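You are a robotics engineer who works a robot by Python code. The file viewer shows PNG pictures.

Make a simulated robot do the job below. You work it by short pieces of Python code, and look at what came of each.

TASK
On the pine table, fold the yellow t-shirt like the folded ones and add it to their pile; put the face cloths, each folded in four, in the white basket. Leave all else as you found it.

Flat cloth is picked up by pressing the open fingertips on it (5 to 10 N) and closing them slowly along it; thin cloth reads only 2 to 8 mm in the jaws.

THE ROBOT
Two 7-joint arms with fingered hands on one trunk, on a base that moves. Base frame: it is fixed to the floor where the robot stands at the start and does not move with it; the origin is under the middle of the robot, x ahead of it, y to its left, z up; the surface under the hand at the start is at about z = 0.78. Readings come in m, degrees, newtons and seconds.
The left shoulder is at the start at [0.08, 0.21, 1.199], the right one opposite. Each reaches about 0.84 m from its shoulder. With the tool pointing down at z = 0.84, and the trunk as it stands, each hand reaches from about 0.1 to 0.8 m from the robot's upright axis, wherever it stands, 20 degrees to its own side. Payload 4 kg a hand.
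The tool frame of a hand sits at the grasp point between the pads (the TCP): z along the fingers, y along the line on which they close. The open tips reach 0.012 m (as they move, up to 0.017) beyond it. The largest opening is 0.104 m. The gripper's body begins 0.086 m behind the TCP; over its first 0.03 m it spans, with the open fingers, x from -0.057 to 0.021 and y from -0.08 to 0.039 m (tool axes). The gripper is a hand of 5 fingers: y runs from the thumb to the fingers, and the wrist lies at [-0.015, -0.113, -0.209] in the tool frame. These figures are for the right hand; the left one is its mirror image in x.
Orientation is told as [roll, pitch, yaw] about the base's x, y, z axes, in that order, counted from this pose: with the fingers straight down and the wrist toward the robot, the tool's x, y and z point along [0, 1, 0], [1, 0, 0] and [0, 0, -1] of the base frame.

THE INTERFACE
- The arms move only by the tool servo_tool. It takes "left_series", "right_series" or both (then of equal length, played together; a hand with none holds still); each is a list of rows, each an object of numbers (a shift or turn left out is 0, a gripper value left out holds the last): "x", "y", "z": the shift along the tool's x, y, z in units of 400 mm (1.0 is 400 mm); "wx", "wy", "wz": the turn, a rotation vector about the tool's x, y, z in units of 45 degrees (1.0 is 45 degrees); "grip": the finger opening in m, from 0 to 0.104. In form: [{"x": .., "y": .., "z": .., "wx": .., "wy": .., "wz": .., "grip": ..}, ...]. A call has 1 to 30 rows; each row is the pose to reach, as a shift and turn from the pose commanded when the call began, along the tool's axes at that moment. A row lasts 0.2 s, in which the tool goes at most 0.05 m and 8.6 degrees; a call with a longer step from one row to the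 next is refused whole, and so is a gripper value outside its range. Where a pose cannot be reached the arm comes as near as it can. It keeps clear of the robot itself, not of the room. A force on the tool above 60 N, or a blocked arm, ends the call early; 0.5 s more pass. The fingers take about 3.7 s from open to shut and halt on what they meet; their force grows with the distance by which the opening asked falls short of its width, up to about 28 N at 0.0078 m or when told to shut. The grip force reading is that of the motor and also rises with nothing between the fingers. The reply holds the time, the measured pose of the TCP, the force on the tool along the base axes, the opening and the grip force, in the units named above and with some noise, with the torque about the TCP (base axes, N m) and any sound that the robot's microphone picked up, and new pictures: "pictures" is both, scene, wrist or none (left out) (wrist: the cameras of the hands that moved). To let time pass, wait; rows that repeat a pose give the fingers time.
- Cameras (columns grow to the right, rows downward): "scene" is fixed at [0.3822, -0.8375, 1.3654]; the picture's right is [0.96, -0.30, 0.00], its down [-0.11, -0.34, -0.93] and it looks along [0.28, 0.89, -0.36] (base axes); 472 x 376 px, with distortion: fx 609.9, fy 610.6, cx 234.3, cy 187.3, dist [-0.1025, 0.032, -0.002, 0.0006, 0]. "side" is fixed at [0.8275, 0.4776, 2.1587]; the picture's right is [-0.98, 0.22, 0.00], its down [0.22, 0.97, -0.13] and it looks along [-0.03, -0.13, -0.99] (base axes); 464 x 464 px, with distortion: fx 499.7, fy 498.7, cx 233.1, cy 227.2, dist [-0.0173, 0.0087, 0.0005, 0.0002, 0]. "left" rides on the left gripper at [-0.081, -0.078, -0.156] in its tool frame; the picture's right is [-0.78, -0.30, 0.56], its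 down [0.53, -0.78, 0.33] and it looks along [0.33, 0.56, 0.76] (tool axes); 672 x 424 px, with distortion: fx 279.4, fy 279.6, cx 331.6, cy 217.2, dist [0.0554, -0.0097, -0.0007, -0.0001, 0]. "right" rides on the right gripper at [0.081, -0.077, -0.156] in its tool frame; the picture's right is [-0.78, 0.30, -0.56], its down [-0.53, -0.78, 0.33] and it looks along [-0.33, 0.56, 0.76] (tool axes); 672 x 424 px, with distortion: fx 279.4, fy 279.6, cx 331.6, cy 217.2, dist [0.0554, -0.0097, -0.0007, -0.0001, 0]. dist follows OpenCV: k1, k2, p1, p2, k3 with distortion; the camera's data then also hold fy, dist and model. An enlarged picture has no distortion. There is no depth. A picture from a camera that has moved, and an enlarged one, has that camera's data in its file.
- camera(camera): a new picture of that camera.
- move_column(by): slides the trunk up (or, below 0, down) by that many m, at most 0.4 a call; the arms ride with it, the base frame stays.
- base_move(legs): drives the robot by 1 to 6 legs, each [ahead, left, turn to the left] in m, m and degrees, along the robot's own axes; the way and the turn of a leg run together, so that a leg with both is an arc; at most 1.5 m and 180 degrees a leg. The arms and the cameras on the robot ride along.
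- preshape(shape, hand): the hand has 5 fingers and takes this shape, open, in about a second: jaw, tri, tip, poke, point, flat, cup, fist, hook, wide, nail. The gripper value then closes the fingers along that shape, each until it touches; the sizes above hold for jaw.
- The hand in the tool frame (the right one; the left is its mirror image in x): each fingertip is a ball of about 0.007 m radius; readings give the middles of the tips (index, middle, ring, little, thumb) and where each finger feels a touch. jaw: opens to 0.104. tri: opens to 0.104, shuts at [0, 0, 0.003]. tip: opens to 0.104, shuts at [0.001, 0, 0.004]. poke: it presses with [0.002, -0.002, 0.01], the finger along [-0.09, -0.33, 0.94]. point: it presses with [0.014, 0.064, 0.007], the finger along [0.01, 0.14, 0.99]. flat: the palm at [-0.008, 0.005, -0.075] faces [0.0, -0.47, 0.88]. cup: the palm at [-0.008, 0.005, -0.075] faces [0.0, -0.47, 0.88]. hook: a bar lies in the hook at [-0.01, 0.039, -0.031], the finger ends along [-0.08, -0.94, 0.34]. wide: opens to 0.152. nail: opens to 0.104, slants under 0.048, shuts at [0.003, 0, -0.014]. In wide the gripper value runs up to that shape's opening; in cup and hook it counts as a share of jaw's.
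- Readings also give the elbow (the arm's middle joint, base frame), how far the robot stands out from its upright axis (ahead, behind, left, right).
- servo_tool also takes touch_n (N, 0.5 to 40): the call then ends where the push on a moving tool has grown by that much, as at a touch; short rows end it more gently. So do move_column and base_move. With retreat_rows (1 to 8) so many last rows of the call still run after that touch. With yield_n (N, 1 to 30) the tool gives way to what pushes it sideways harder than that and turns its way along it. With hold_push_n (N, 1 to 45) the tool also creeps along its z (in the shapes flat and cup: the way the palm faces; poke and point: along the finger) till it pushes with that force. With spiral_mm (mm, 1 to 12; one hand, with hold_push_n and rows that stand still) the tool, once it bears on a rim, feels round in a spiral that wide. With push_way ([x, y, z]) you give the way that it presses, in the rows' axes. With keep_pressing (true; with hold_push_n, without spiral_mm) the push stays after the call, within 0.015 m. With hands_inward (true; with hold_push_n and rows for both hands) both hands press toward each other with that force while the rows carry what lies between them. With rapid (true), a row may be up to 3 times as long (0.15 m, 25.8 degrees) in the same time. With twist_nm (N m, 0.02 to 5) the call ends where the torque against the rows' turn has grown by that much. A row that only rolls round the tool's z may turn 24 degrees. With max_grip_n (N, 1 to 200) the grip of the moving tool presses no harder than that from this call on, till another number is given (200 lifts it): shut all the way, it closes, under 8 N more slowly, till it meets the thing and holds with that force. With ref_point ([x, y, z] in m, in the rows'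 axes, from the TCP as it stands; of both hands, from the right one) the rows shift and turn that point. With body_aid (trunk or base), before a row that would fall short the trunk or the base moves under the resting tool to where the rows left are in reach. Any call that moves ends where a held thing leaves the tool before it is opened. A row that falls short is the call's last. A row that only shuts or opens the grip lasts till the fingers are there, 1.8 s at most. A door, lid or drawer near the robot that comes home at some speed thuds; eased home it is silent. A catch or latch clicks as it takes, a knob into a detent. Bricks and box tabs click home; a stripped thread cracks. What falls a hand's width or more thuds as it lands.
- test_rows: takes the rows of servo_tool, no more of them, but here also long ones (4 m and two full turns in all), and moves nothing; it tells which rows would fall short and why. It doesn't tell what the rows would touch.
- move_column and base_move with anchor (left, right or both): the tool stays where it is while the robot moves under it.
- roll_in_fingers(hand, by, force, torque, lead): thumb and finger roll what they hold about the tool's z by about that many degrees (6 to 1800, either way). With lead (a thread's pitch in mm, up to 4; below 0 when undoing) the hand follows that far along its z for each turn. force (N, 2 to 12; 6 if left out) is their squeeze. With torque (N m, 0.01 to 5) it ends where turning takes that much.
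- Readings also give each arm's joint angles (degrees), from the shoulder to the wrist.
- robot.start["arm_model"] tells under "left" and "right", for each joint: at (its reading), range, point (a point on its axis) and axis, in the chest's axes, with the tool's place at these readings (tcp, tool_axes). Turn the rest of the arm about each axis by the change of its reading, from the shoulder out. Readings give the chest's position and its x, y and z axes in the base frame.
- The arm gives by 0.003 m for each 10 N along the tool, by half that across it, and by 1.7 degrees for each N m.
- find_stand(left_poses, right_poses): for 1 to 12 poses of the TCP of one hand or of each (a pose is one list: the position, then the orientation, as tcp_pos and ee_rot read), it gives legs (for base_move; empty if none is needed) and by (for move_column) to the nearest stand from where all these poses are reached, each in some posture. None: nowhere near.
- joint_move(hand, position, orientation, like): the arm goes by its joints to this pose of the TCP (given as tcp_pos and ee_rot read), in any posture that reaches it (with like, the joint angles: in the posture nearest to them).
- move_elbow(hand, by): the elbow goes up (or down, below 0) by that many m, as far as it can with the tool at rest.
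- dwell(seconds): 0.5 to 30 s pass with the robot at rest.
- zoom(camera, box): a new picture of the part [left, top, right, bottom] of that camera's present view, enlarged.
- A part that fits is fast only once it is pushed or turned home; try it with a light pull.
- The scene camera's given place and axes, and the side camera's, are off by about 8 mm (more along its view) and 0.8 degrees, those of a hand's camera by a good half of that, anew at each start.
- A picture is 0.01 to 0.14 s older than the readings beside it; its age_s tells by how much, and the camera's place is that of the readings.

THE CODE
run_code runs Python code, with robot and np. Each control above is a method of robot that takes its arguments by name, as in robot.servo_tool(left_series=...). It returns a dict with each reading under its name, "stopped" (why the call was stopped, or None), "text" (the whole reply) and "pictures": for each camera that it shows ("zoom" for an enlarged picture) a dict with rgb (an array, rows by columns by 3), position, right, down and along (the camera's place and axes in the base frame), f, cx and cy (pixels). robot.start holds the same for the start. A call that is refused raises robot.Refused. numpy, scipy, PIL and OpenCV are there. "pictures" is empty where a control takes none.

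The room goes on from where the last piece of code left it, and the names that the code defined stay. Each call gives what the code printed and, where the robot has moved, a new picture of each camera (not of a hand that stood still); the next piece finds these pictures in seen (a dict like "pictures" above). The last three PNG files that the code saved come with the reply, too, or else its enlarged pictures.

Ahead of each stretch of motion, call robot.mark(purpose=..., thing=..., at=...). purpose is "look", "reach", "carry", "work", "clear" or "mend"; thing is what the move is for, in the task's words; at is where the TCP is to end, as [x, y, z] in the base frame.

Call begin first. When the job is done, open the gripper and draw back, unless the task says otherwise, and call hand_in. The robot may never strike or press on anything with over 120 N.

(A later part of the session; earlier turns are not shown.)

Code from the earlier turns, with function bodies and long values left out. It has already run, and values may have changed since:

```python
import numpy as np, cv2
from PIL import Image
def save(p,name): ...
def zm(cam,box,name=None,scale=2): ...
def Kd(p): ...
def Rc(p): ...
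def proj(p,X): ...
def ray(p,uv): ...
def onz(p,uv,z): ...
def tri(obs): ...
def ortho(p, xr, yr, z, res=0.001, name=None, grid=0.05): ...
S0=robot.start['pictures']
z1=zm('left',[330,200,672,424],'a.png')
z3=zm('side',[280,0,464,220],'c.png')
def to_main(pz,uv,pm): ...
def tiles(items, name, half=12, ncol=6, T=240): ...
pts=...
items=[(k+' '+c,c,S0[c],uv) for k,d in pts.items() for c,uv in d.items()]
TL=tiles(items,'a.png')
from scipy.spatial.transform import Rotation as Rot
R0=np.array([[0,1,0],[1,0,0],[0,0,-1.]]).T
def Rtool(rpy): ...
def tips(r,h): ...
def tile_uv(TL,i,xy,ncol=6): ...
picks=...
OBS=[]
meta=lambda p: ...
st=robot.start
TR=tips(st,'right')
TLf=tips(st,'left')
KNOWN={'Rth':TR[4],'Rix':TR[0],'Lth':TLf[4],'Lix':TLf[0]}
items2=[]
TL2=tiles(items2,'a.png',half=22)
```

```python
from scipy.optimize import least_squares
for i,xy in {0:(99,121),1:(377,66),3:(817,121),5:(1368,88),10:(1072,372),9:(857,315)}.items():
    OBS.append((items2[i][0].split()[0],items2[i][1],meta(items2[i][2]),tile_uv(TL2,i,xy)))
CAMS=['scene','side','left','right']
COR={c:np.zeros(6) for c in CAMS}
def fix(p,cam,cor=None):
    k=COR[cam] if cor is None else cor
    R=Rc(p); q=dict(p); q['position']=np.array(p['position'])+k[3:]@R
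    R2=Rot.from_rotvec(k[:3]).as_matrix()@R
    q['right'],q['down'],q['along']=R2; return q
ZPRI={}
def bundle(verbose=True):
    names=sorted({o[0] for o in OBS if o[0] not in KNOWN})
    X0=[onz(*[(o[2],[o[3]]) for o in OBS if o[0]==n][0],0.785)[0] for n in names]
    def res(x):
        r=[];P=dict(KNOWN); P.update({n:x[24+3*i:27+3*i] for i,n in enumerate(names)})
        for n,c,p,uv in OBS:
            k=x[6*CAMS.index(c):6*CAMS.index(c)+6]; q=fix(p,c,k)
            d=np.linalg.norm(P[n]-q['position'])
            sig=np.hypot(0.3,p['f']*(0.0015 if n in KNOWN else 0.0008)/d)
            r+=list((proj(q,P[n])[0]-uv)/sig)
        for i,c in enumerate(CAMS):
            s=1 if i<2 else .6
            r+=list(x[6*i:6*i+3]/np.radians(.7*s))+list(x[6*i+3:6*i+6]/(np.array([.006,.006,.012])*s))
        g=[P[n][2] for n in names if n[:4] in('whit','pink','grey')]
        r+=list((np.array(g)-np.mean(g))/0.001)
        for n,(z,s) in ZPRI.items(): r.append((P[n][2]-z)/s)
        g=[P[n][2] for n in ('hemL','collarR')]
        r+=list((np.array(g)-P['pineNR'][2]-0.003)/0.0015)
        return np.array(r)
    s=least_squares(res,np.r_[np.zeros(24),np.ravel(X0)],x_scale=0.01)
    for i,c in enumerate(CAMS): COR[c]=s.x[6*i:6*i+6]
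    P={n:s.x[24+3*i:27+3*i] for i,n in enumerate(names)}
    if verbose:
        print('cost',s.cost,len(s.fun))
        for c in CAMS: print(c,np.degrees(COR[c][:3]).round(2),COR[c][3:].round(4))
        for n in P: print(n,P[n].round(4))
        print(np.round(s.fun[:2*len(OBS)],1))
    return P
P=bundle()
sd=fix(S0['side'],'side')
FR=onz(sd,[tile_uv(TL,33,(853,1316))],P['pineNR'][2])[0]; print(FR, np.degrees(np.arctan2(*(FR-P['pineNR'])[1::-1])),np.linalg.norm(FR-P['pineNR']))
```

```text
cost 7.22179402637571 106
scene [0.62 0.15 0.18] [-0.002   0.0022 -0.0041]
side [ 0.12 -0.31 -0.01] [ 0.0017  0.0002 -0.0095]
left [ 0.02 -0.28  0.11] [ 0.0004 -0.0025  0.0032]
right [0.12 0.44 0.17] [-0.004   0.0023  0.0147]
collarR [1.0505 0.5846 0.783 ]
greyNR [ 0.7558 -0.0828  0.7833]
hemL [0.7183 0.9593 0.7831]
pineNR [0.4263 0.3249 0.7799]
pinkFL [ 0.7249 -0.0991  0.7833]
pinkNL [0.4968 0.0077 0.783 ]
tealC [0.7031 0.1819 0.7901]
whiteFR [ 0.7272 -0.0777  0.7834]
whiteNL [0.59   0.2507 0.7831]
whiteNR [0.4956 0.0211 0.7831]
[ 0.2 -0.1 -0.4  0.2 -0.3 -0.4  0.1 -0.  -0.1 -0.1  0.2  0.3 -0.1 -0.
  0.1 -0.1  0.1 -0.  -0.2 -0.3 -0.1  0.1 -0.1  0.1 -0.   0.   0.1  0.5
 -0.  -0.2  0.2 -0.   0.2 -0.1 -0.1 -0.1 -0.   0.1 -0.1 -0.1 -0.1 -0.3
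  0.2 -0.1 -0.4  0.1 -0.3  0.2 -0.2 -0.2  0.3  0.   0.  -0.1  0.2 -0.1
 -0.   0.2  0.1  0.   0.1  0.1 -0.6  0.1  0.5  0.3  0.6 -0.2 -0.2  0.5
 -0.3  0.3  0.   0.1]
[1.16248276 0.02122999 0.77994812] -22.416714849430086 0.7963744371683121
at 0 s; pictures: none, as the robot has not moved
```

```python
ZT=0.78; TH=-22.4; C0=np.array([0.4263,0.3249,0.0])
RT=Rot.from_euler('z',TH,degrees=True).as_matrix()
def W(p): return np.asarray(p,float)@RT.T+C0+np.array([0,0,ZT])   # table (u,v,h)->base
def Tb(X): return (np.asarray(X,float)-C0-np.array([0,0,ZT]))@RT
def sample(p,UV,h):
    uv=proj(p,W(np.c_[UV[0].ravel(),UV[1].ravel(),np.full(UV[0].size,h)]))
    mx=uv[:,0].reshape(UV[0].shape).astype(np.float32);my=uv[:,1].reshape(UV[0].shape).astype(np.float32)
    H,Wd=p['rgb'].shape[:2]
    return cv2.remap(np.asarray(p['rgb']).astype(np.uint8),mx,my,cv2.INTER_CUBIC,borderMode=cv2.BORDER_REPLICATE),(mx>=0)&(my>=0)&(mx<=Wd-1)&(my<=H-1)
def gridim(im,ur,vr,res,grid):
    ov=im.copy()
    us=np.arange(np.ceil(ur[0]/grid-1e-6)*grid,ur[1],grid); vs=np.arange(np.ceil(vr[0]/grid-1e-6)*grid,vr[1],grid)
    for x in us: r=int(round((ur[1]-x)/res)); cv2.line(ov,(0,r),(im.shape[1],r),(0,0,0),1)
    for y in vs: c=int(round((vr[1]-y)/res)); cv2.line(ov,(c,0),(c,im.shape[0]),(0,0,0),1)
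    im=cv2.addWeighted(ov,0.22,im,0.78,0)
    for x in us: cv2.putText(im,'%.2f'%x,(2,int(round((ur[1]-x)/res))-2),0,0.42,(0,0,200),1,cv2.LINE_AA)
    for y in vs: cv2.putText(im,'%.2f'%y,(int(round((vr[1]-y)/res))+2,12),0,0.42,(0,0,200),1,cv2.LINE_AA)
    return im
LAST={}
def top(ur,vr,name='top.png',h=0.003,res=0.001,grid=0.05,cam='side',pic=None,marks=()):
    Vv,Uu=np.meshgrid(np.arange(vr[1],vr[0],-res),np.arange(ur[1],ur[0],-res))
    if pic is not None: im,ok=sample(fix(pic,cam),(Uu,Vv),h); im[~ok]=0
    else:
        pm=fix(robot.camera(camera=cam)['pictures'][cam],cam); im,ok=sample(pm,(Uu,Vv),h); im[~ok]=0
        H,Wd=pm['rgb'].shape[:2]
        uv=proj(pm,W(np.c_[Uu[ok],Vv[ok],np.full(ok.sum(),h)])); lo=uv.min(0);hi=uv.max(0)
        n=int(min(4,np.ceil(max(Uu.shape)/430)))
        for i in range(n):
            for j in range(n):
                a=lo+(hi-lo)*np.array([i,j])/n-3; b=lo+(hi-lo)*np.array([i+1,j+1])/n+3
                box=[int(max(a[0],0)),int(max(a[1],0)),int(min(b[0],Wd)),int(min(b[1],H))]
                pz=fix(robot.zoom(camera=cam,box=box)['pictures']['zoom'],cam)
                i2,o2=sample(pz,(Uu,Vv),h); im[o2]=i2[o2]
    LAST.update(im=im.copy(),U=Uu,V=Vv)
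    im=gridim(im,ur,vr,res,grid)
    for m in marks: cv2.drawMarker(im,(int((vr[1]-m[1])/res),int((ur[1]-m[0])/res)),(255,0,0),cv2.MARKER_CROSS,12,1)
    Image.fromarray(im).save(name)
top((-0.06,0.85),(-0.05,0.85),'a.png',res=0.00075)
top((-0.06,0.6),(-0.05,0.42),'b.png',res=0.0005)
# base outline
print(Tb([0,0,0]))
print(Tb(onz(fix(z1,'left'),[(556/2,515/2),(548/2,470/2)],0.0)))
s3=fix(z3,'side')
for z in (0.0,0.2,0.3): print(z,onz(s3,np.array([(485,327),(690,287),(352,525),(350,580),(600,815),(810,770),(555,850)])/2,z).round(3)[:,:2].tolist())
```

```text
[-0.27032421 -0.46283531 -0.78      ]
[[ 0.0281088   0.02655417 -0.78      ]
 [ 0.06686321  0.02778324 -0.78      ]]
0.0 [[0.008, -0.335], [-0.223, -0.331], [0.204, -0.149], [0.221, -0.091], [0.025, 0.216], [-0.205, 0.217], [0.082, 0.242]]
0.2 [[0.083, -0.26], [-0.126, -0.256], [0.262, -0.091], [0.277, -0.038], [0.099, 0.24], [-0.11, 0.241], [0.15, 0.264]]
0.3 [[0.121, -0.222], [-0.078, -0.219], [0.29, -0.062], [0.305, -0.012], [0.136, 0.252], [-0.062, 0.254], [0.185, 0.275]]
at 0 s; pictures: a.png, b.png
```

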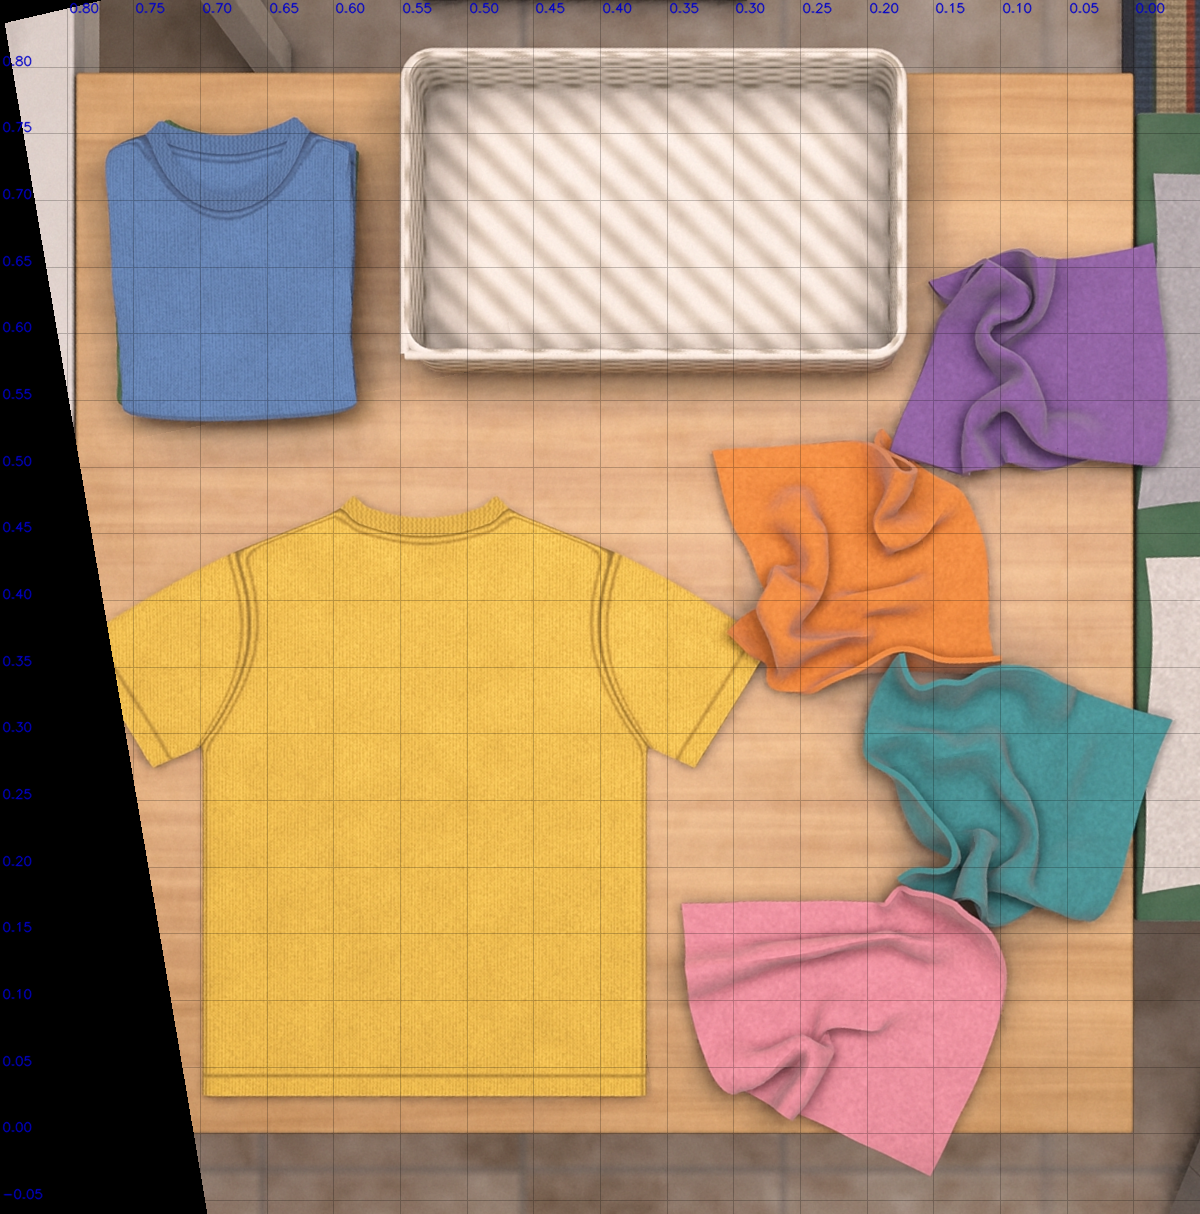

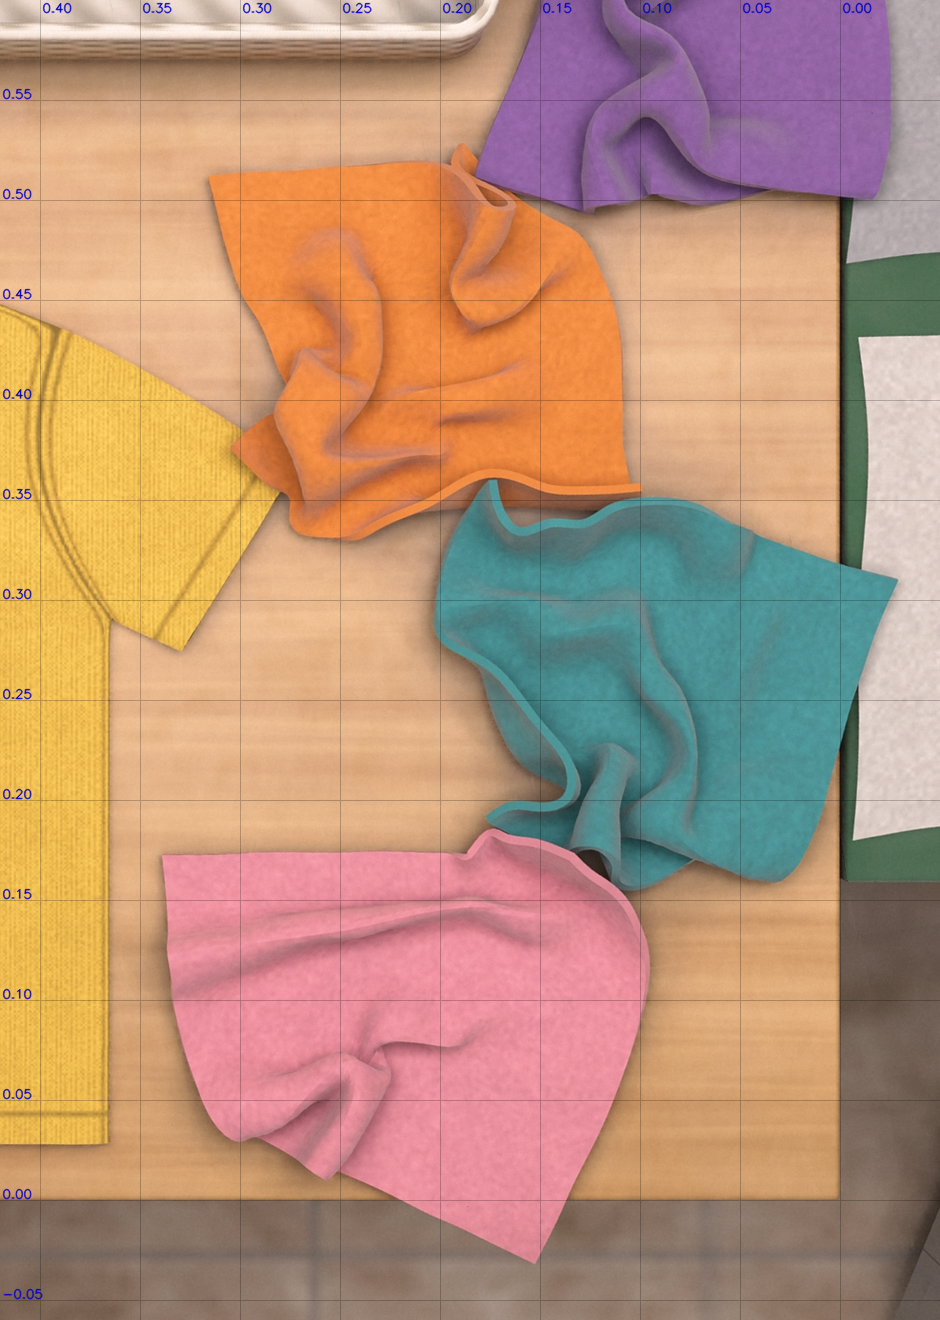

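```python
AM=robot.start['arm_model']
print(AM['left']['tool_axes'])
def _rod(a,t):
    K=np.array([[0,-a[2],a[1]],[a[2],0,-a[0]],[-a[1],a[0],0]]); return np.eye(3)+np.sin(t)*K+(1-np.cos(t))*K@K
AMn={h:dict(at=np.array(m['at']),rng=np.array(m['range']),pt=np.array(m['point']),ax=np.array(m['axis'])/np.linalg.norm(m['axis'],axis=1)[:,None],tcp=np.array(m['tcp']),R=np.array(m['tool_axes']).T) for h,m in AM.items()}
def fk(h,q):
    m=AMn[h]; R=np.eye(3); t=np.zeros(3); pts=[];axs=[]
    for i in range(7):
        p=R@m['pt'][i]+t; a=R@m['ax'][i]; pts.append(p);axs.append(a)
        Ri=_rod(a,np.radians(q[i]-m['at'][i])); R=Ri@R; t=Ri@(t-p)+p
    return R@m['tcp']+t,R@m['R'],np.array(pts),np.array(axs)
def ik(h,p,R,q0,it=60):
    m=AMn[h]; q=np.array(q0,float); lo,hi=m['rng'].T; mid=(lo+hi)/2; hr=(hi-lo)/2
    for k in range(it):
        pc,Rc_,pts,axs=fk(h,q); e=np.r_[p-pc,0.3*Rot.from_matrix(R@Rc_.T).as_rotvec()]
        J=np.vstack([np.cross(axs,pc-pts).T,0.3*axs.T])
        Ji=J.T@np.linalg.inv(J@J.T+1e-4*np.eye(6)); x=(q-mid)/hr
        dq=Ji@e+(np.eye(7)-Ji@J)@(-0.25*x**5)*(k<it-8)
        n=np.abs(dq).max(); dq*=min(1,0.3/max(n,1e-9)); q=np.clip(q+np.degrees(dq),lo,hi)
    pc,Rc_,pts,axs=fk(h,q); err=np.linalg.norm(np.r_[p-pc,0.3*Rot.from_matrix(R@Rc_.T).as_rotvec()])
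    return q,err,min((q-lo).min(),(hi-q).min()),pts
def Rt(yaw=0,pitch=0,roll=0):
    # tool rotation in table frame: pitch>0 = fingertips swing toward tool +y, roll>0 = tips swing to the hand's left
    return Rot.from_euler('z',yaw,degrees=True).as_matrix()@Rot.from_euler('y',-pitch,degrees=True).as_matrix()@Rot.from_euler('x',roll,degrees=True).as_matrix()@R0
def chain(h,stand,poses,q0=None,show=True):
    # stand: u,v,heading,chest z ; poses: (u,v,h,yaw,pitch[,roll])
    Rs=Rot.from_euler('z',stand[2],degrees=True).as_matrix(); o=np.array([stand[0],stand[1],stand[3]-ZT])
    q=AMn[h]['at'] if q0 is None else q0; out=[]
    for ps in poses:
        q,e,mg,pts=ik(h,Rs.T@(np.array(ps[:3])-o),Rs.T@Rt(*ps[3:]),q); pts=pts@Rs.T+o
        out.append((q,e,mg,pts))
        if show: print(h,ps,'err %.3f margin %.0f'%(e,mg),q.round(0),'elb',pts[3].round(2),'wr',pts[5].round(2))
    return out
for stand in [(-0.31,0.53,0,1.2),(-0.31,0.53,0,1.3)]:
    print(stand)
    chain('right',stand,[(0.05,0.38,0.012,90,0),(0.05,0.51,0.02,90,-20),(0.05,0.68,0.012,90,0),(0.05,0.55,0.02,90,30)])
    chain('left',stand,[(0.34,0.32,0.012,-90,0),(0.34,0.57,0.02,-90,30),(0.34,0.75,0.012,-90,0),(0.34,0.49,0.02,-90,-20)])
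    chain('left',stand,[(0.05,0.38,0.012,-90,0),(0.05,0.51,0.02,-90,30),(0.05,0.68,0.012,-90,0),(0.05,0.55,0.02,-90,-20)])
    chain('right',stand,[(0.34,0.32,0.012,90,0),(0.34,0.57,0.02,90,-20),(0.34,0.75,0.012,90,0),(0.34,0.49,0.02,90,30)])
```

```text
[[0.0002, 1.0, 0.0008], [1.0, -0.0002, 0.0039], [0.0039, 0.0008, -1.0]]
(-0.31, 0.53, 0, 1.2)
right (0.05, 0.38, 0.012, 90, 0) err 0.000 margin 7 [  24.    8.  -15.   98.   41. -108.  -87.] elb [-0.22  0.31  0.12] wr [0.07 0.27 0.22]
right (0.05, 0.51, 0.02, 90, -20) err 0.000 margin 21 [ 20.  28. -64.  95.  37. -94. -39.] elb [-0.11  0.26  0.15] wr [0.07 0.47 0.26]
right (0.05, 0.68, 0.012, 90, 0) err 0.000 margin 50 [ -0.  35. -62.  80.  49. -65. -32.] elb [-0.07  0.3   0.17] wr [0.07 0.57 0.22]
right (0.05, 0.55, 0.02, 90, 30) err 0.000 margin 34 [ 48.   6. -59.  87.  72. -81. -85.] elb [-0.23  0.29  0.12] wr [0.07 0.35 0.14]
left (0.34, 0.32, 0.012, -90, 0) err 0.293 margin 0 [-37.  84. -41.   2.  91. -58. -97.] elb [0.01 0.57 0.37] wr [0.24 0.38 0.36]
left (0.34, 0.57, 0.02, -90, 30) err 0.246 margin 0 [  -2.   78.  -20.    2.   91.  -83. -130.] elb [0.06 0.74 0.34] wr [0.36 0.72 0.31]
left (0.34, 0.75, 0.012, -90, 0) err 0.227 margin 0 [   5.   83.  -31.    2.   71.  -78. -122.] elb [0.06 0.77 0.37] wr [0.36 0.78 0.36]
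left (0.34, 0.49, 0.02, -90, -20) err 0.214 margin 0 [-28.  85. -38.   2.  60. -64. -84.] elb [0.04 0.61 0.38] wr [0.29 0.46 0.37]
left (0.05, 0.38, 0.012, -90, 0) err 0.000 margin 57 [  5.  42. -76.  80.  57. -58. -26.] elb [-0.04  0.78  0.2 ] wr [0.07 0.49 0.22]
left (0.05, 0.51, 0.02, -90, 30) err 0.000 margin 41 [ 63.  13. -81.  87.  79. -74. -84.] elb [-0.22  0.81  0.13] wr [0.06 0.71 0.14]
left (0.05, 0.68, 0.012, -90, 0) err 0.000 margin 33 [ 74.  44. -99.  98.  77. -74. -67.] elb [-0.19  0.95  0.21] wr [0.06 0.79 0.22]
left (0.05, 0.55, 0.02, -90, -20) err 0.000 margin 40 [ 28.  52. -93.  96.  59. -75. -23.] elb [-0.03  0.87  0.24] wr [0.07 0.59 0.26]
right (0.34, 0.32, 0.012, 90, 0) err 0.148 margin 0 [  10.   80.   -4.    2.   41.  -77. -113.] elb [0.05 0.27 0.35] wr [0.35 0.21 0.33]
right (0.34, 0.57, 0.02, 90, -20) err 0.174 margin 0 [-22.  85. -13.   2.  31. -64. -78.] elb [0.04 0.43 0.38] wr [0.32 0.55 0.38]
right (0.34, 0.75, 0.012, 90, 0) err 0.423 margin 0 [-28.  95.   1.   2.  46. -44. -93.] elb [0.03 0.46 0.43] wr [0.29 0.6  0.49]
right (0.34, 0.49, 0.02, 90, 30) err 0.287 margin 0 [   6.   81.   10.    2.   59.  -75. -127.] elb [0.06 0.29 0.36] wr [0.36 0.25 0.34]
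(-0.31, 0.53, 0, 1.3)
right (0.05, 0.38, 0.012, 90, 0) err 0.000 margin 22 [   7.    4.    3.   82.   36.  -93. -100.] elb [-0.23  0.32  0.22] wr [0.07 0.27 0.22]
right (0.05, 0.51, 0.02, 90, -20) err 0.000 margin 31 [-11.  11. -21.  82.  19. -84. -59.] elb [-0.19  0.32  0.22] wr [0.07 0.47 0.26]
right (0.05, 0.68, 0.012, 90, 0) err 0.000 margin 57 [-22.  22. -27.  64.  39. -58. -54.] elb [-0.14  0.35  0.24] wr [0.07 0.57 0.22]
right (0.05, 0.55, 0.02, 90, 30) err 0.000 margin 38 [   9.    5.  -16.   66.   71.  -77. -105.] elb [-0.22  0.31  0.22] wr [0.07 0.35 0.14]
left (0.34, 0.32, 0.012, -90, 0) err 0.455 margin 0 [ -41.   82.  -35.    2.  100.  -53. -116.] elb [-0.    0.55  0.46] wr [0.21 0.35 0.45]
left (0.34, 0.57, 0.02, -90, 30) err 0.409 margin 0 [  -5.   78.  -20.    2.   96.  -82. -148.] elb [0.06 0.72 0.44] wr [0.35 0.68 0.4 ]
left (0.34, 0.75, 0.012, -90, 0) err 0.344 margin 0 [   1.   80.  -30.    2.   76.  -70. -134.] elb [0.06 0.76 0.45] wr [0.36 0.75 0.42]
left (0.34, 0.49, 0.02, -90, -20) err 0.239 margin 0 [-28.  77. -38.   2.  64. -56. -88.] elb [0.03 0.61 0.44] wr [0.28 0.46 0.39]
left (0.05, 0.38, 0.012, -90, 0) err 0.000 margin 62 [  0.  34. -73.  64.  57. -46. -40.] elb [-0.07  0.76  0.27] wr [0.07 0.49 0.22]
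left (0.05, 0.51, 0.02, -90, 30) err 0.000 margin 45 [  49.   10.  -66.   66.   81.  -70. -103.] elb [-0.22  0.79  0.22] wr [0.06 0.71 0.14]
left (0.05, 0.68, 0.012, -90, 0) err 0.000 margin 25 [ 61.   7. -57.  82.  43. -90. -96.] elb [-0.23  0.77  0.22] wr [0.06 0.79 0.22]
left (0.05, 0.55, 0.02, -90, -20) err 0.000 margin 39 [ 26.  24. -75.  82.  35. -76. -45.] elb [-0.14  0.81  0.24] wr [0.07 0.59 0.26]
right (0.34, 0.32, 0.012, 90, 0) err 0.238 margin 0 [  11.   77.   -2.    2.   41.  -67. -121.] elb [0.05 0.27 0.43] wr [0.34 0.21 0.4 ]
right (0.34, 0.57, 0.02, 90, -20) err 0.236 margin 0 [-22.  80. -11.   2.  31. -54. -82.] elb [0.04 0.43 0.45] wr [0.31 0.55 0.43]
right (0.34, 0.75, 0.012, 90, 0) err 0.490 margin 0 [ -27.   90.    5.    2.   48.  -36. -102.] elb [0.03 0.46 0.5 ] wr [0.3  0.59 0.53]
right (0.34, 0.49, 0.02, 90, 30) err 0.339 margin 0 [   8.   76.   11.    2.   60.  -71. -136.] elb [0.05 0.28 0.43] wr [0.35 0.24 0.39]
at 0 s; pictures: none, as the robot has not moved
```

```python
for stand in [(-0.22,0.52,0,1.2)]:
    print(stand)
    chain('right',stand,[(0.32,0.32,0.012,60,0),(0.32,0.44,0.11,75,-5),(0.32,0.56,0.025,90,-15),(0.045,0.675,0.012,85,0),(0.045,0.58,0.025,90,20)])
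    chain('left',stand,[(0.045,0.39,0.012,-85,0),(0.045,0.48,0.025,-90,20),(0.32,0.745,0.012,-60,0),(0.32,0.62,0.11,-75,-5),(0.32,0.50,0.025,-90,-15)])
    print('halving')
    chain('right',stand,[(0.43,0.46,0.012,0,0),(0.25,0.46,0.18,0,0),(0.06,0.46,0.03,0,20)])
    chain('left',stand,[(0.43,0.60,0.012,0,0),(0.25,0.60,0.18,0,0),(0.06,0.60,0.03,0,20)])
    print('spin')
    chain('left',stand,[(0.24,0.53,0.012,a,0) for a in (0,-45,-90,-135,-160,-180)])
    chain('left',stand,[(0.24,0.53,0.012,a,0) for a in (0,45,90,135,160,180)])
    chain('left',stand,[(0.5,0.666,0.3,0,30),(0.62,0.666,0.3,0,60),(0.68,0.666,0.3,0,70),(0.55,0.666,0.07,0,50)])
```

```text
(-0.22, 0.52, 0, 1.2)
right (0.32, 0.32, 0.012, 60, 0) err 0.000 margin 31 [ 23.  31. -16.  69.  42. -84. -67.] elb [-0.01  0.25  0.15] wr [0.28 0.21 0.22]
right (0.32, 0.44, 0.11, 75, -5) err 0.000 margin 34 [ 26.  56. -58.  72.  69. -81. -44.] elb [0.07 0.19 0.24] wr [0.31 0.34 0.33]
right (0.32, 0.56, 0.025, 90, -15) err 0.000 margin 42 [ -1.  61. -64.  44.  70. -71. -53.] elb [0.12 0.3  0.27] wr [0.34 0.5  0.26]
right (0.045, 0.675, 0.012, 85, 0) err 0.000 margin 51 [  6.  25. -76.  95.  32. -64. -12.] elb [-0.02  0.28  0.15] wr [0.05 0.56 0.22]
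right (0.045, 0.58, 0.025, 90, 20) err 0.000 margin 25 [  61.   40. -122.  107.   71.  -36.  -47.] elb [-0.06  0.13  0.2 ] wr [0.06 0.4  0.18]
left (0.045, 0.39, 0.012, -85, 0) err 0.000 margin 47 [ 17.  23. -83. 100.  33. -66. -15.] elb [-0.04  0.78  0.14] wr [0.05 0.5  0.22]
left (0.045, 0.48, 0.025, -90, 20) err 0.000 margin 22 [  64.   44. -125.  108.   77.  -35.  -51.] elb [-0.06  0.93  0.21] wr [0.06 0.66 0.18]
left (0.32, 0.745, 0.012, -60, 0) err 0.000 margin 51 [ 52.  51. -75.  67.  79. -64. -58.] elb [-0.02  0.92  0.23] wr [0.28 0.85 0.22]
left (0.32, 0.62, 0.11, -75, -5) err 0.000 margin 42 [ 33.  64. -74.  72.  82. -73. -44.] elb [0.07 0.89 0.29] wr [0.31 0.72 0.33]
left (0.32, 0.5, 0.025, -90, -15) err 0.000 margin 44 [  3.  62. -70.  47.  74. -71. -53.] elb [0.12 0.76 0.27] wr [0.33 0.56 0.26]
halving
right (0.43, 0.46, 0.012, 0, 0) err 0.000 margin 51 [-16.  41.  -2.  53. -11. -59.  20.] elb [0.03 0.36 0.18] wr [0.32 0.45 0.22]
right (0.25, 0.46, 0.18, 0, 0) err 0.000 margin 13 [ -43.   31.   21.  110.  -24. -102.    9.] elb [-0.05  0.41  0.15] wr [0.14 0.45 0.39]
right (0.06, 0.46, 0.03, 0, 20) err 0.000 margin 28 [-43. -32. -21. 119. -65. -65.  75.] elb [-0.27  0.18  0.18] wr [-0.12  0.45  0.19]
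left (0.43, 0.6, 0.012, 0, 0) err 0.000 margin 53 [ 13.  52. -65.  55.  21. -57.  43.] elb [0.08 0.8  0.23] wr [0.32 0.62 0.22]
left (0.25, 0.6, 0.18, 0, 0) err 0.000 margin 29 [ 34.  78. -89. 112.  43. -86.  77.] elb [0.09 0.91 0.36] wr [0.14 0.62 0.39]
left (0.06, 0.6, 0.03, 0, 20) err 0.041 margin 0 [  37.   46. -147.  121.  -30. -108.  116.] elb [0.03 0.87 0.22] wr [-0.1   0.61  0.2 ]
spin
left (0.24, 0.53, 0.012, 0, 0) err 0.000 margin 36 [ 20.  26. -72.  93.  -5. -79.  55.] elb [-0.03  0.79  0.15] wr [0.13 0.55 0.22]
left (0.24, 0.53, 0.012, -45, 0) err 0.000 margin 53 [ 35.  29. -75.  92.  30. -62.  -3.] elb [-0.04  0.83  0.15] wr [0.17 0.62 0.22]
left (0.24, 0.53, 0.012, -90, 0) err 0.000 margin 47 [ 28.  45. -74.  75.  73. -68. -56.] elb [0.03 0.85 0.21] wr [0.25 0.64 0.22]
left (0.24, 0.53, 0.012, -135, 0) err 0.000 margin 29 [  10.   59.  -76.   49.   95.  -86. -102.] elb [0.11 0.79 0.26] wr [0.33 0.6  0.22]
left (0.24, 0.53, 0.012, -160, 0) err 0.000 margin 18 [  -1.   65.  -79.   35.   97.  -97. -126.] elb [0.13 0.74 0.29] wr [0.35 0.55 0.22]
left (0.24, 0.53, 0.012, -180, 0) err 0.000 margin 12 [ -10.   67.  -83.   26.   95. -103. -144.] elb [0.13 0.7  0.3 ] wr [0.35 0.52 0.22]
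left (0.24, 0.53, 0.012, 0, 0) err 0.000 margin 36 [ 20.  26. -72.  93.  -5. -79.  55.] elb [-0.03  0.79  0.15] wr [0.13 0.55 0.22]
left (0.24, 0.53, 0.012, 45, 0) err 0.000 margin 14 [ -29.   26.  -20.   77.  -29. -101.   86.] elb [-0.04  0.68  0.14] wr [0.15 0.46 0.22]
left (0.24, 0.53, 0.012, 90, 0) err 0.000 margin 18 [-66.  54.  67.  52. -83. -97. 109.] elb [-0.06  0.5   0.24] wr [0.22 0.42 0.22]
left (0.24, 0.53, 0.012, 135, 0) err 0.000 margin 10 [ -48.   69.   88.   28.  -94. -105.  154.] elb [0.03 0.51 0.31] wr [0.31 0.44 0.22]
left (0.24, 0.53, 0.012, 160, 0) err 0.019 margin 0 [ -39.   70.   94.   22.  -88. -107.  172.] elb [0.06 0.53 0.32] wr [0.34 0.48 0.22]
left (0.24, 0.53, 0.012, 180, 0) err 0.089 margin 0 [ -37.   72.  102.   27.  -87. -105.  172.] elb [0.07 0.54 0.33] wr [0.35 0.51 0.22]
left (0.5, 0.666, 0.3, 0, 30) err 0.000 margin 55 [ 26.  67. -58.  78.  17. -60.  42.] elb [0.1  0.86 0.3 ] wr [0.3  0.68 0.42]
left (0.62, 0.666, 0.3, 0, 60) err 0.000 margin 43 [  5.  57. -26.  45. -62. -14.  82.] elb [0.1  0.76 0.24] wr [0.38 0.68 0.31]
left (0.68, 0.666, 0.3, 0, 70) err 0.012 margin 0 [ -4.  74. -78.   2. -92. -33. 170.] elb [0.15 0.73 0.34] wr [0.43 0.68 0.26]
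left (0.55, 0.666, 0.07, 0, 50) err 0.000 margin 37 [ 15.  45. -62.  39. -83. -27. 130.] elb [0.05 0.8  0.2 ] wr [0.32 0.68 0.12]
at 0 s; pictures: none, as the robot has not moved
```

```python
from scipy.interpolate import PchipInterpolator
from scipy.spatial.transform import RotationSpline
ST={'r':robot.start,'grip':{'left':0.104,'right':0.104}}
def upd(r):
    d=dict(ST['r']); d.update(r); ST['r']=d; return r
def cur(h):
    r=ST['r']; return Tb(r[h+'_tcp_pos']), RT.T@Rtool(r[h+'_ee_rot'])
def ypr(R):
    a=Rot.from_matrix(R@R0.T).as_euler('ZYX',degrees=True); return np.array([a[0],-a[1],a[2]])
def stand():
    x,y,hd=ST['r']['robot x, y, heading']; p=Tb([x,y,0]); return (p[0],p[1],hd-TH,ST['r']['chest position'][2])
def show(r=None):
    rr=ST['r']
    if r is not None: print('stopped:',r.get('stopped'),'| t',r.get('t'))
    for h in('left','right'):
        p,R=cur(h)
        print(h,'uvh',p.round(4),'ypr',ypr(R).round(1),'F',(np.array(rr[h+'_wrist_force'])@RT).round(1),'gap',rr[h+'_finger_gap'],'gf',rr[h+'_grasp_force'],'q',rr[h+'_joint angles'],'elb',Tb(rr[h+'_elbow']).round(2))
    if r is not None:
        for l in r['text'].split('\n'):
            if not any(l.startswith(k) for k in('t:','left_tcp','right_tcp','left_ee','right_ee','left_wrist','right_wrist','left_finger','right_finger','left_grasp','right_grasp','left_shape','right_shape','left_joint','right_joint','left_elbow','right_elbow','trunk travel','robot x','stands out','chest')): print('  >',l)
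    print('stand',np.round(stand(),3))
def leg(a,b):
    th=np.radians(b[2]-a[2]); d=np.array(b[:2])-np.array(a[:2]); an=np.radians(a[2])+th/2
    d=np.array([[np.cos(an),np.sin(an)],[-np.sin(an),np.cos(an)]])@d/np.sinc(th/2/np.pi)
    return [float(d[0]),float(d[1]),float(np.degrees(th))]
def mark(purpose,thing,p): robot.mark(purpose=purpose,thing=thing,at=[float(x) for x in W(p[:3])])
s0=stand(); print(s0)
s1=(-0.305,0.15,0); s2=(-0.23,0.52,0)
legs=[leg(s0,s1),leg(s1,s2)]; print(legs)
mark('reach','yellow t-shirt',(0.25,0.43,0.127))
r=upd(robot.base_move(legs=legs)); show(r); print(r['text'])
```

```text
(np.float64(-0.2711069412824358), np.float64(-0.46434769988499125), 22.4, 1.1992)
[[0.08663051255416035, 0.6131280133407225, -22.4], [0.07499999999999998, 0.37, 0.0]]
stopped: None | t 6.2
left uvh [0.2174 0.7626 0.217 ] ypr [-0.2 -0.1 -0.1] F [0.7 0.6 0.1] gap 0.1037 gf 0.0 q [62.1, 56.4, -65.9, 122.7, 43.5, -97.5, 36.5] elb [-0.05  0.96  0.25]
right uvh [0.2457 0.4369 0.1275] ypr [-0.3 -0.2  0. ] F [2.6 0.3 0.9] gap 0.1037 gf 0.0 q [-16.8, 19.5, -4.0, 110.6, -11.2, -94.9, 16.6] elb [-0.07  0.34  0.13]
stand [-0.233  0.528 -0.6    1.199]
t: 6.2
left_tcp_pos: [0.9179, 0.9471, 0.997]
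left_ee_rot: [-0.1, 0.1, -22.6]
left_wrist_force: [0.9, 0.3, 0.1]
left_wrist_torque: [0.01, 0.13, 0.1]
left_finger_gap: 0.1037
left_grasp_force: 0.0
left_shape: jaw
left_fingertips: [[-0.006, 0.0579, 0.0026], [0.0108, 0.0591, 0.0042], [0.0288, 0.0598, -0.0005], [0.0427, 0.057, -0.0185], [-0.0001, -0.0591, 0.0024]]
left_joint angles: [62.1, 56.4, -65.9, 122.7, 43.5, -97.5, 36.5]
left_elbow: [0.749, 1.235, 1.027]
right_tcp_pos: [0.82, 0.6352, 0.9075]
right_ee_rot: [0.0, 0.2, -22.7]
right_wrist_force: [2.5, -0.7, 0.9]
right_wrist_torque: [0.12, 0.25, 0.12]
right_finger_gap: 0.1037
right_grasp_force: 0.0
right_shape: jaw
right_fingertips: [[0.0058, 0.0585, 0.0029], [-0.0112, 0.059, 0.0041], [-0.0285, 0.0597, 0.0001], [-0.0435, 0.0565, -0.0189], [-0.0003, -0.0593, 0.0019]]
right_joint angles: [-16.8, 19.5, -4.0, 110.6, -11.2, -94.9, 16.6]
right_elbow: [0.49, 0.667, 0.91]
trunk travel left (down, up): [-0.574, 0.266]
robot x, y, heading: [0.4126, 0.9019, -23.0]
stands out: [0.55, 0.27, 0.51, 0.29]
chest position: [0.4196, 0.9021, 1.1992]
chest axes: [[0.9231, -0.3845, -0.0022], [0.3845, 0.9231, -0.0015], [0.0026, 0.0005, 1.0]]
at 6 s; pictures: scene, right, left, side
```

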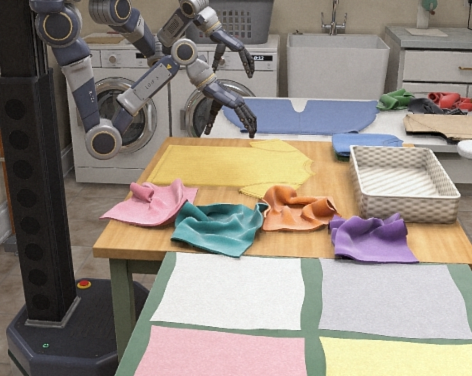

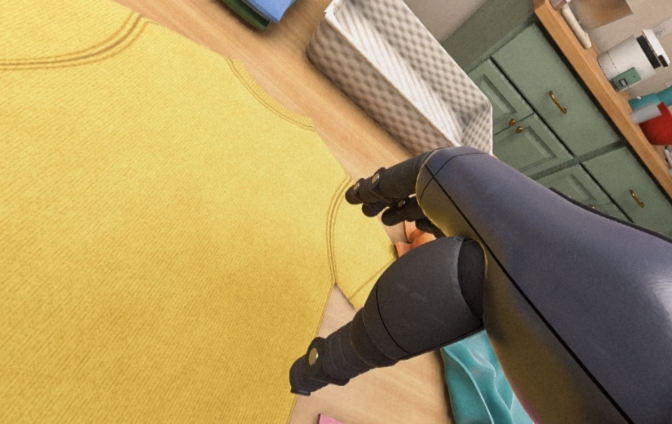

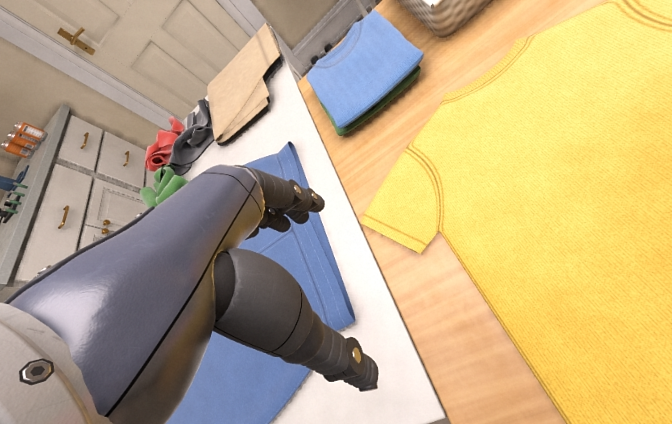

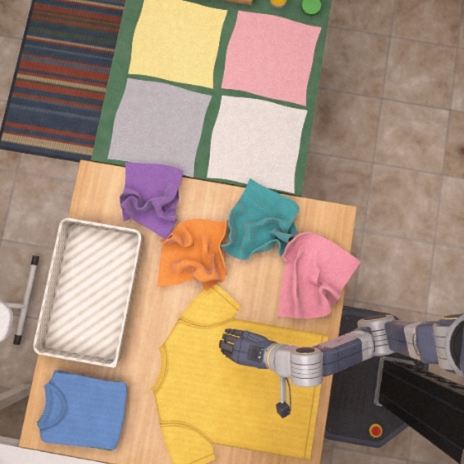

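```python
S1=dict(seen)
sh={'collarR':(0.477,0.478),'collarL':(0.477,0.585),'cuffR':(0.275,0.329),'cuffL':(0.275,0.735),'armR':(0.29,0.366),'hemR':(0.028,0.366),'tipL':(0.365,0.789)}
it3=[]
for k,cams in {'collarR':['left','right'],'collarL':['side','left','right','scene'],'cuffR':['side','right','scene'],'cuffL':['side','left'],'tipL':['left','scene']}.items():
    for c in cams:
        it3.append((k+' '+c,c,S1[c],proj(fix(S1[c],c),W([*sh[k],0.003]))[0]))
TL3=tiles(it3,'a.png',half=12)
z4=zm('left',[290,10,440,150],'b.png')
```

```text
at 6 s; pictures: a.png, b.png
```

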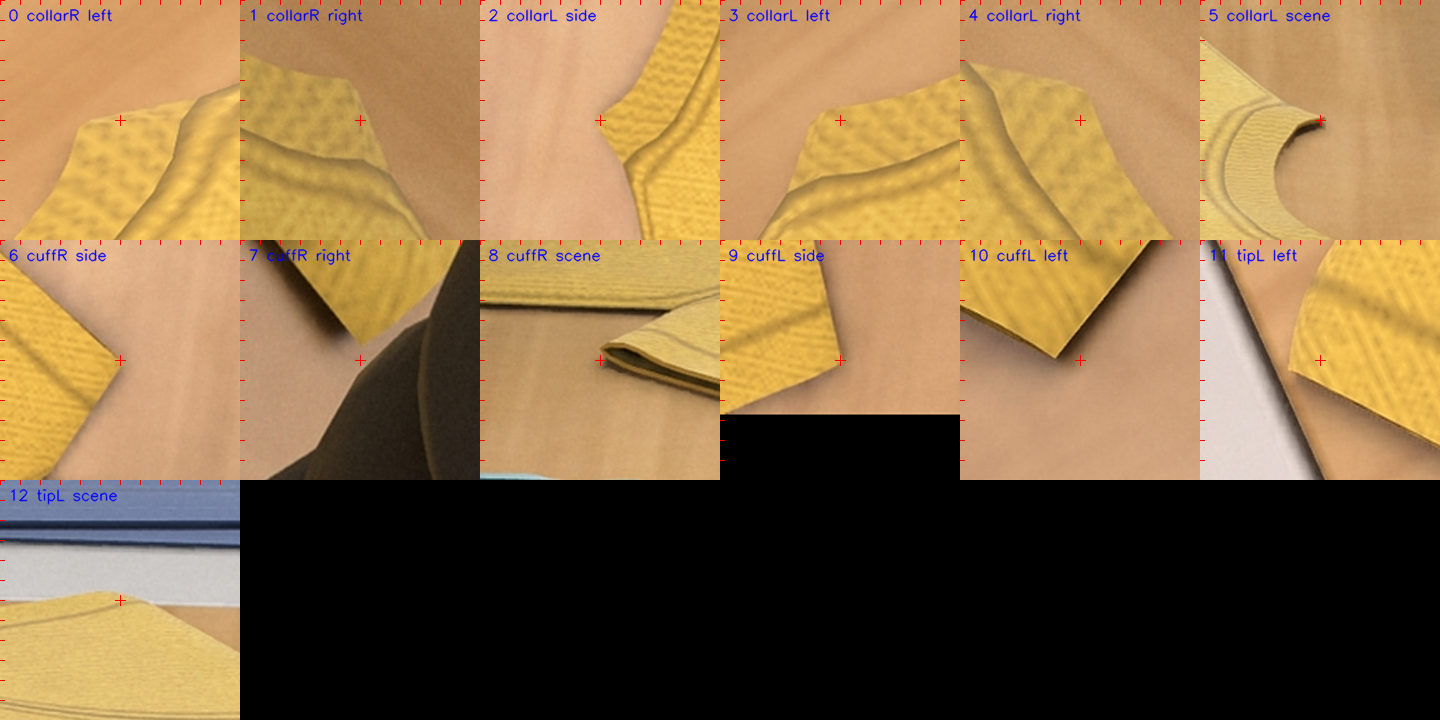

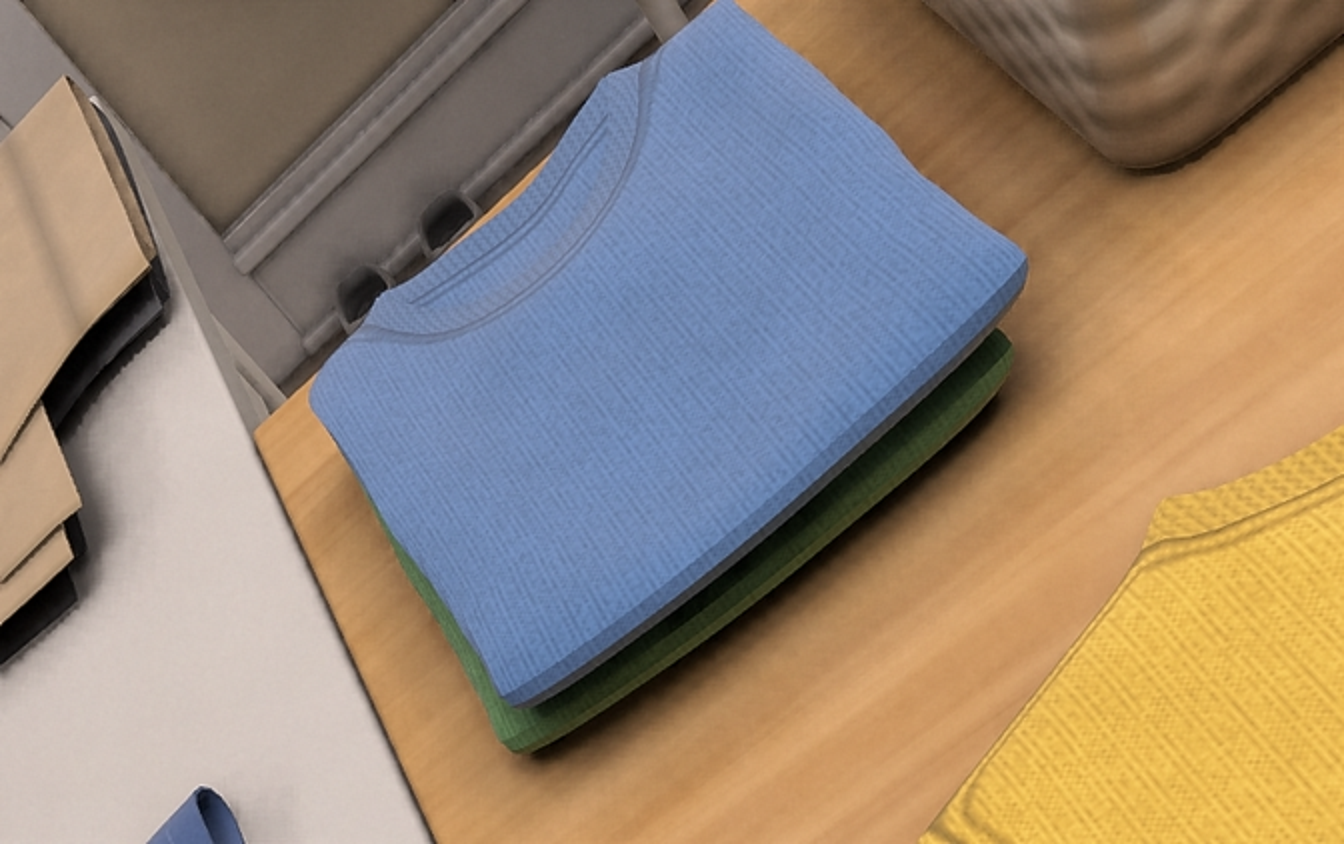

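```python
for i,xy in {0:(79,125),1:(350,80),2:(599,119),3:(816,113),4:(1087,90),5:(1324,118),6:(121,365),7:(362,344),9:(840,365),10:(1056,357)}.items():
    OBS.append((it3[i][0].split()[0],it3[i][1],meta(it3[i][2]),tile_uv(TL3,i,xy)))
P=bundle()
for n in P: print(n,Tb(P[n]).round(4))
zm('scene',[215,165,300,210],'a.png');
zm('scene',[135,135,225,200],'b.png');
top((-0.03,0.52),(0.22,0.82),'c.png',res=0.0005)
```

```text
cost 10.155275036508861 126
scene [0.59 0.03 0.16] [-0.0033  0.0029 -0.0073]
side [ 0.15 -0.26 -0.13] [ 0.0016  0.0003 -0.0132]
left [-0.05 -0.23 -0.  ] [ 0.0003 -0.0025  0.0028]
right [0.19 0.39 0.16] [-0.0042  0.0022  0.015 ]
collarL [1.0941 0.6839 0.7838]
collarR [1.0544 0.5861 0.7828]
cuffL [0.9637 0.9017 0.7842]
cuffR [0.8074 0.5263 0.786 ]
greyNR [ 0.7565 -0.0836  0.7825]
hemL [0.721  0.9616 0.7829]
pineNR [0.4269 0.3259 0.7795]
pinkFL [ 0.7255 -0.0999  0.7825]
pinkNL [0.497  0.0075 0.7823]
tealC [0.7043 0.1819 0.7896]
whiteFR [ 0.7278 -0.0784  0.7826]
whiteNL [0.5911 0.2512 0.7824]
whiteNR [0.4958 0.021  0.7823]
[ 0.4 -0.3 -0.4  0.1 -0.3 -0.5  0.1 -0.  -0.  -0.1  0.2  0.2 -0.1  0.
  0.1 -0.2  0.  -0.1 -0.2 -0.3 -0.2  0.1 -0.1  0.2  0.2 -0.   0.2  0.4
 -0.  -0.1  0.2 -0.1  0.1 -0.1 -0.  -0.  -0.1  0.2  0.  -0.1 -0.  -0.2
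  0.1  0.  -0.2 -0.  -0.3  0.2 -0.2 -0.2  0.3  0.  -0.6  0.8  0.6 -0.4
 -0.1  0.4  0.1  0.1  0.1  0.2 -0.7  0.   0.7 -0.1  0.7 -0.1 -0.1  0.4
 -0.1  0.5 -0.2  0.3  0.  -0.   0.3  1.  -0.5 -0.3  0.4 -0.2 -0.5 -0.2
 -0.2  0.1  0.6 -0.2 -0.1 -0.4  0.3 -0.5 -0.5  0. ]
collarL [0.4806 0.5863 0.0038]
collarR [0.4811 0.4808 0.0028]
cuffL [0.277  0.738  0.0042]
cuffR [0.2756 0.3314 0.006 ]
greyNR [ 0.461  -0.2518  0.0025]
hemL [0.0299 0.701  0.0029]
pineNR [ 0.0002  0.0011 -0.0005]
pinkFL [ 0.4385 -0.2787  0.0025]
pinkNL [ 0.1863 -0.2665  0.0023]
tealC [ 0.3115 -0.0262  0.0096]
whiteFR [ 0.4325 -0.258   0.0026]
whiteNL [ 0.1804 -0.0054  0.0024]
whiteNR [ 0.1801 -0.2545  0.0023]
at 6 s; pictures: a.png, b.png, c.png
```

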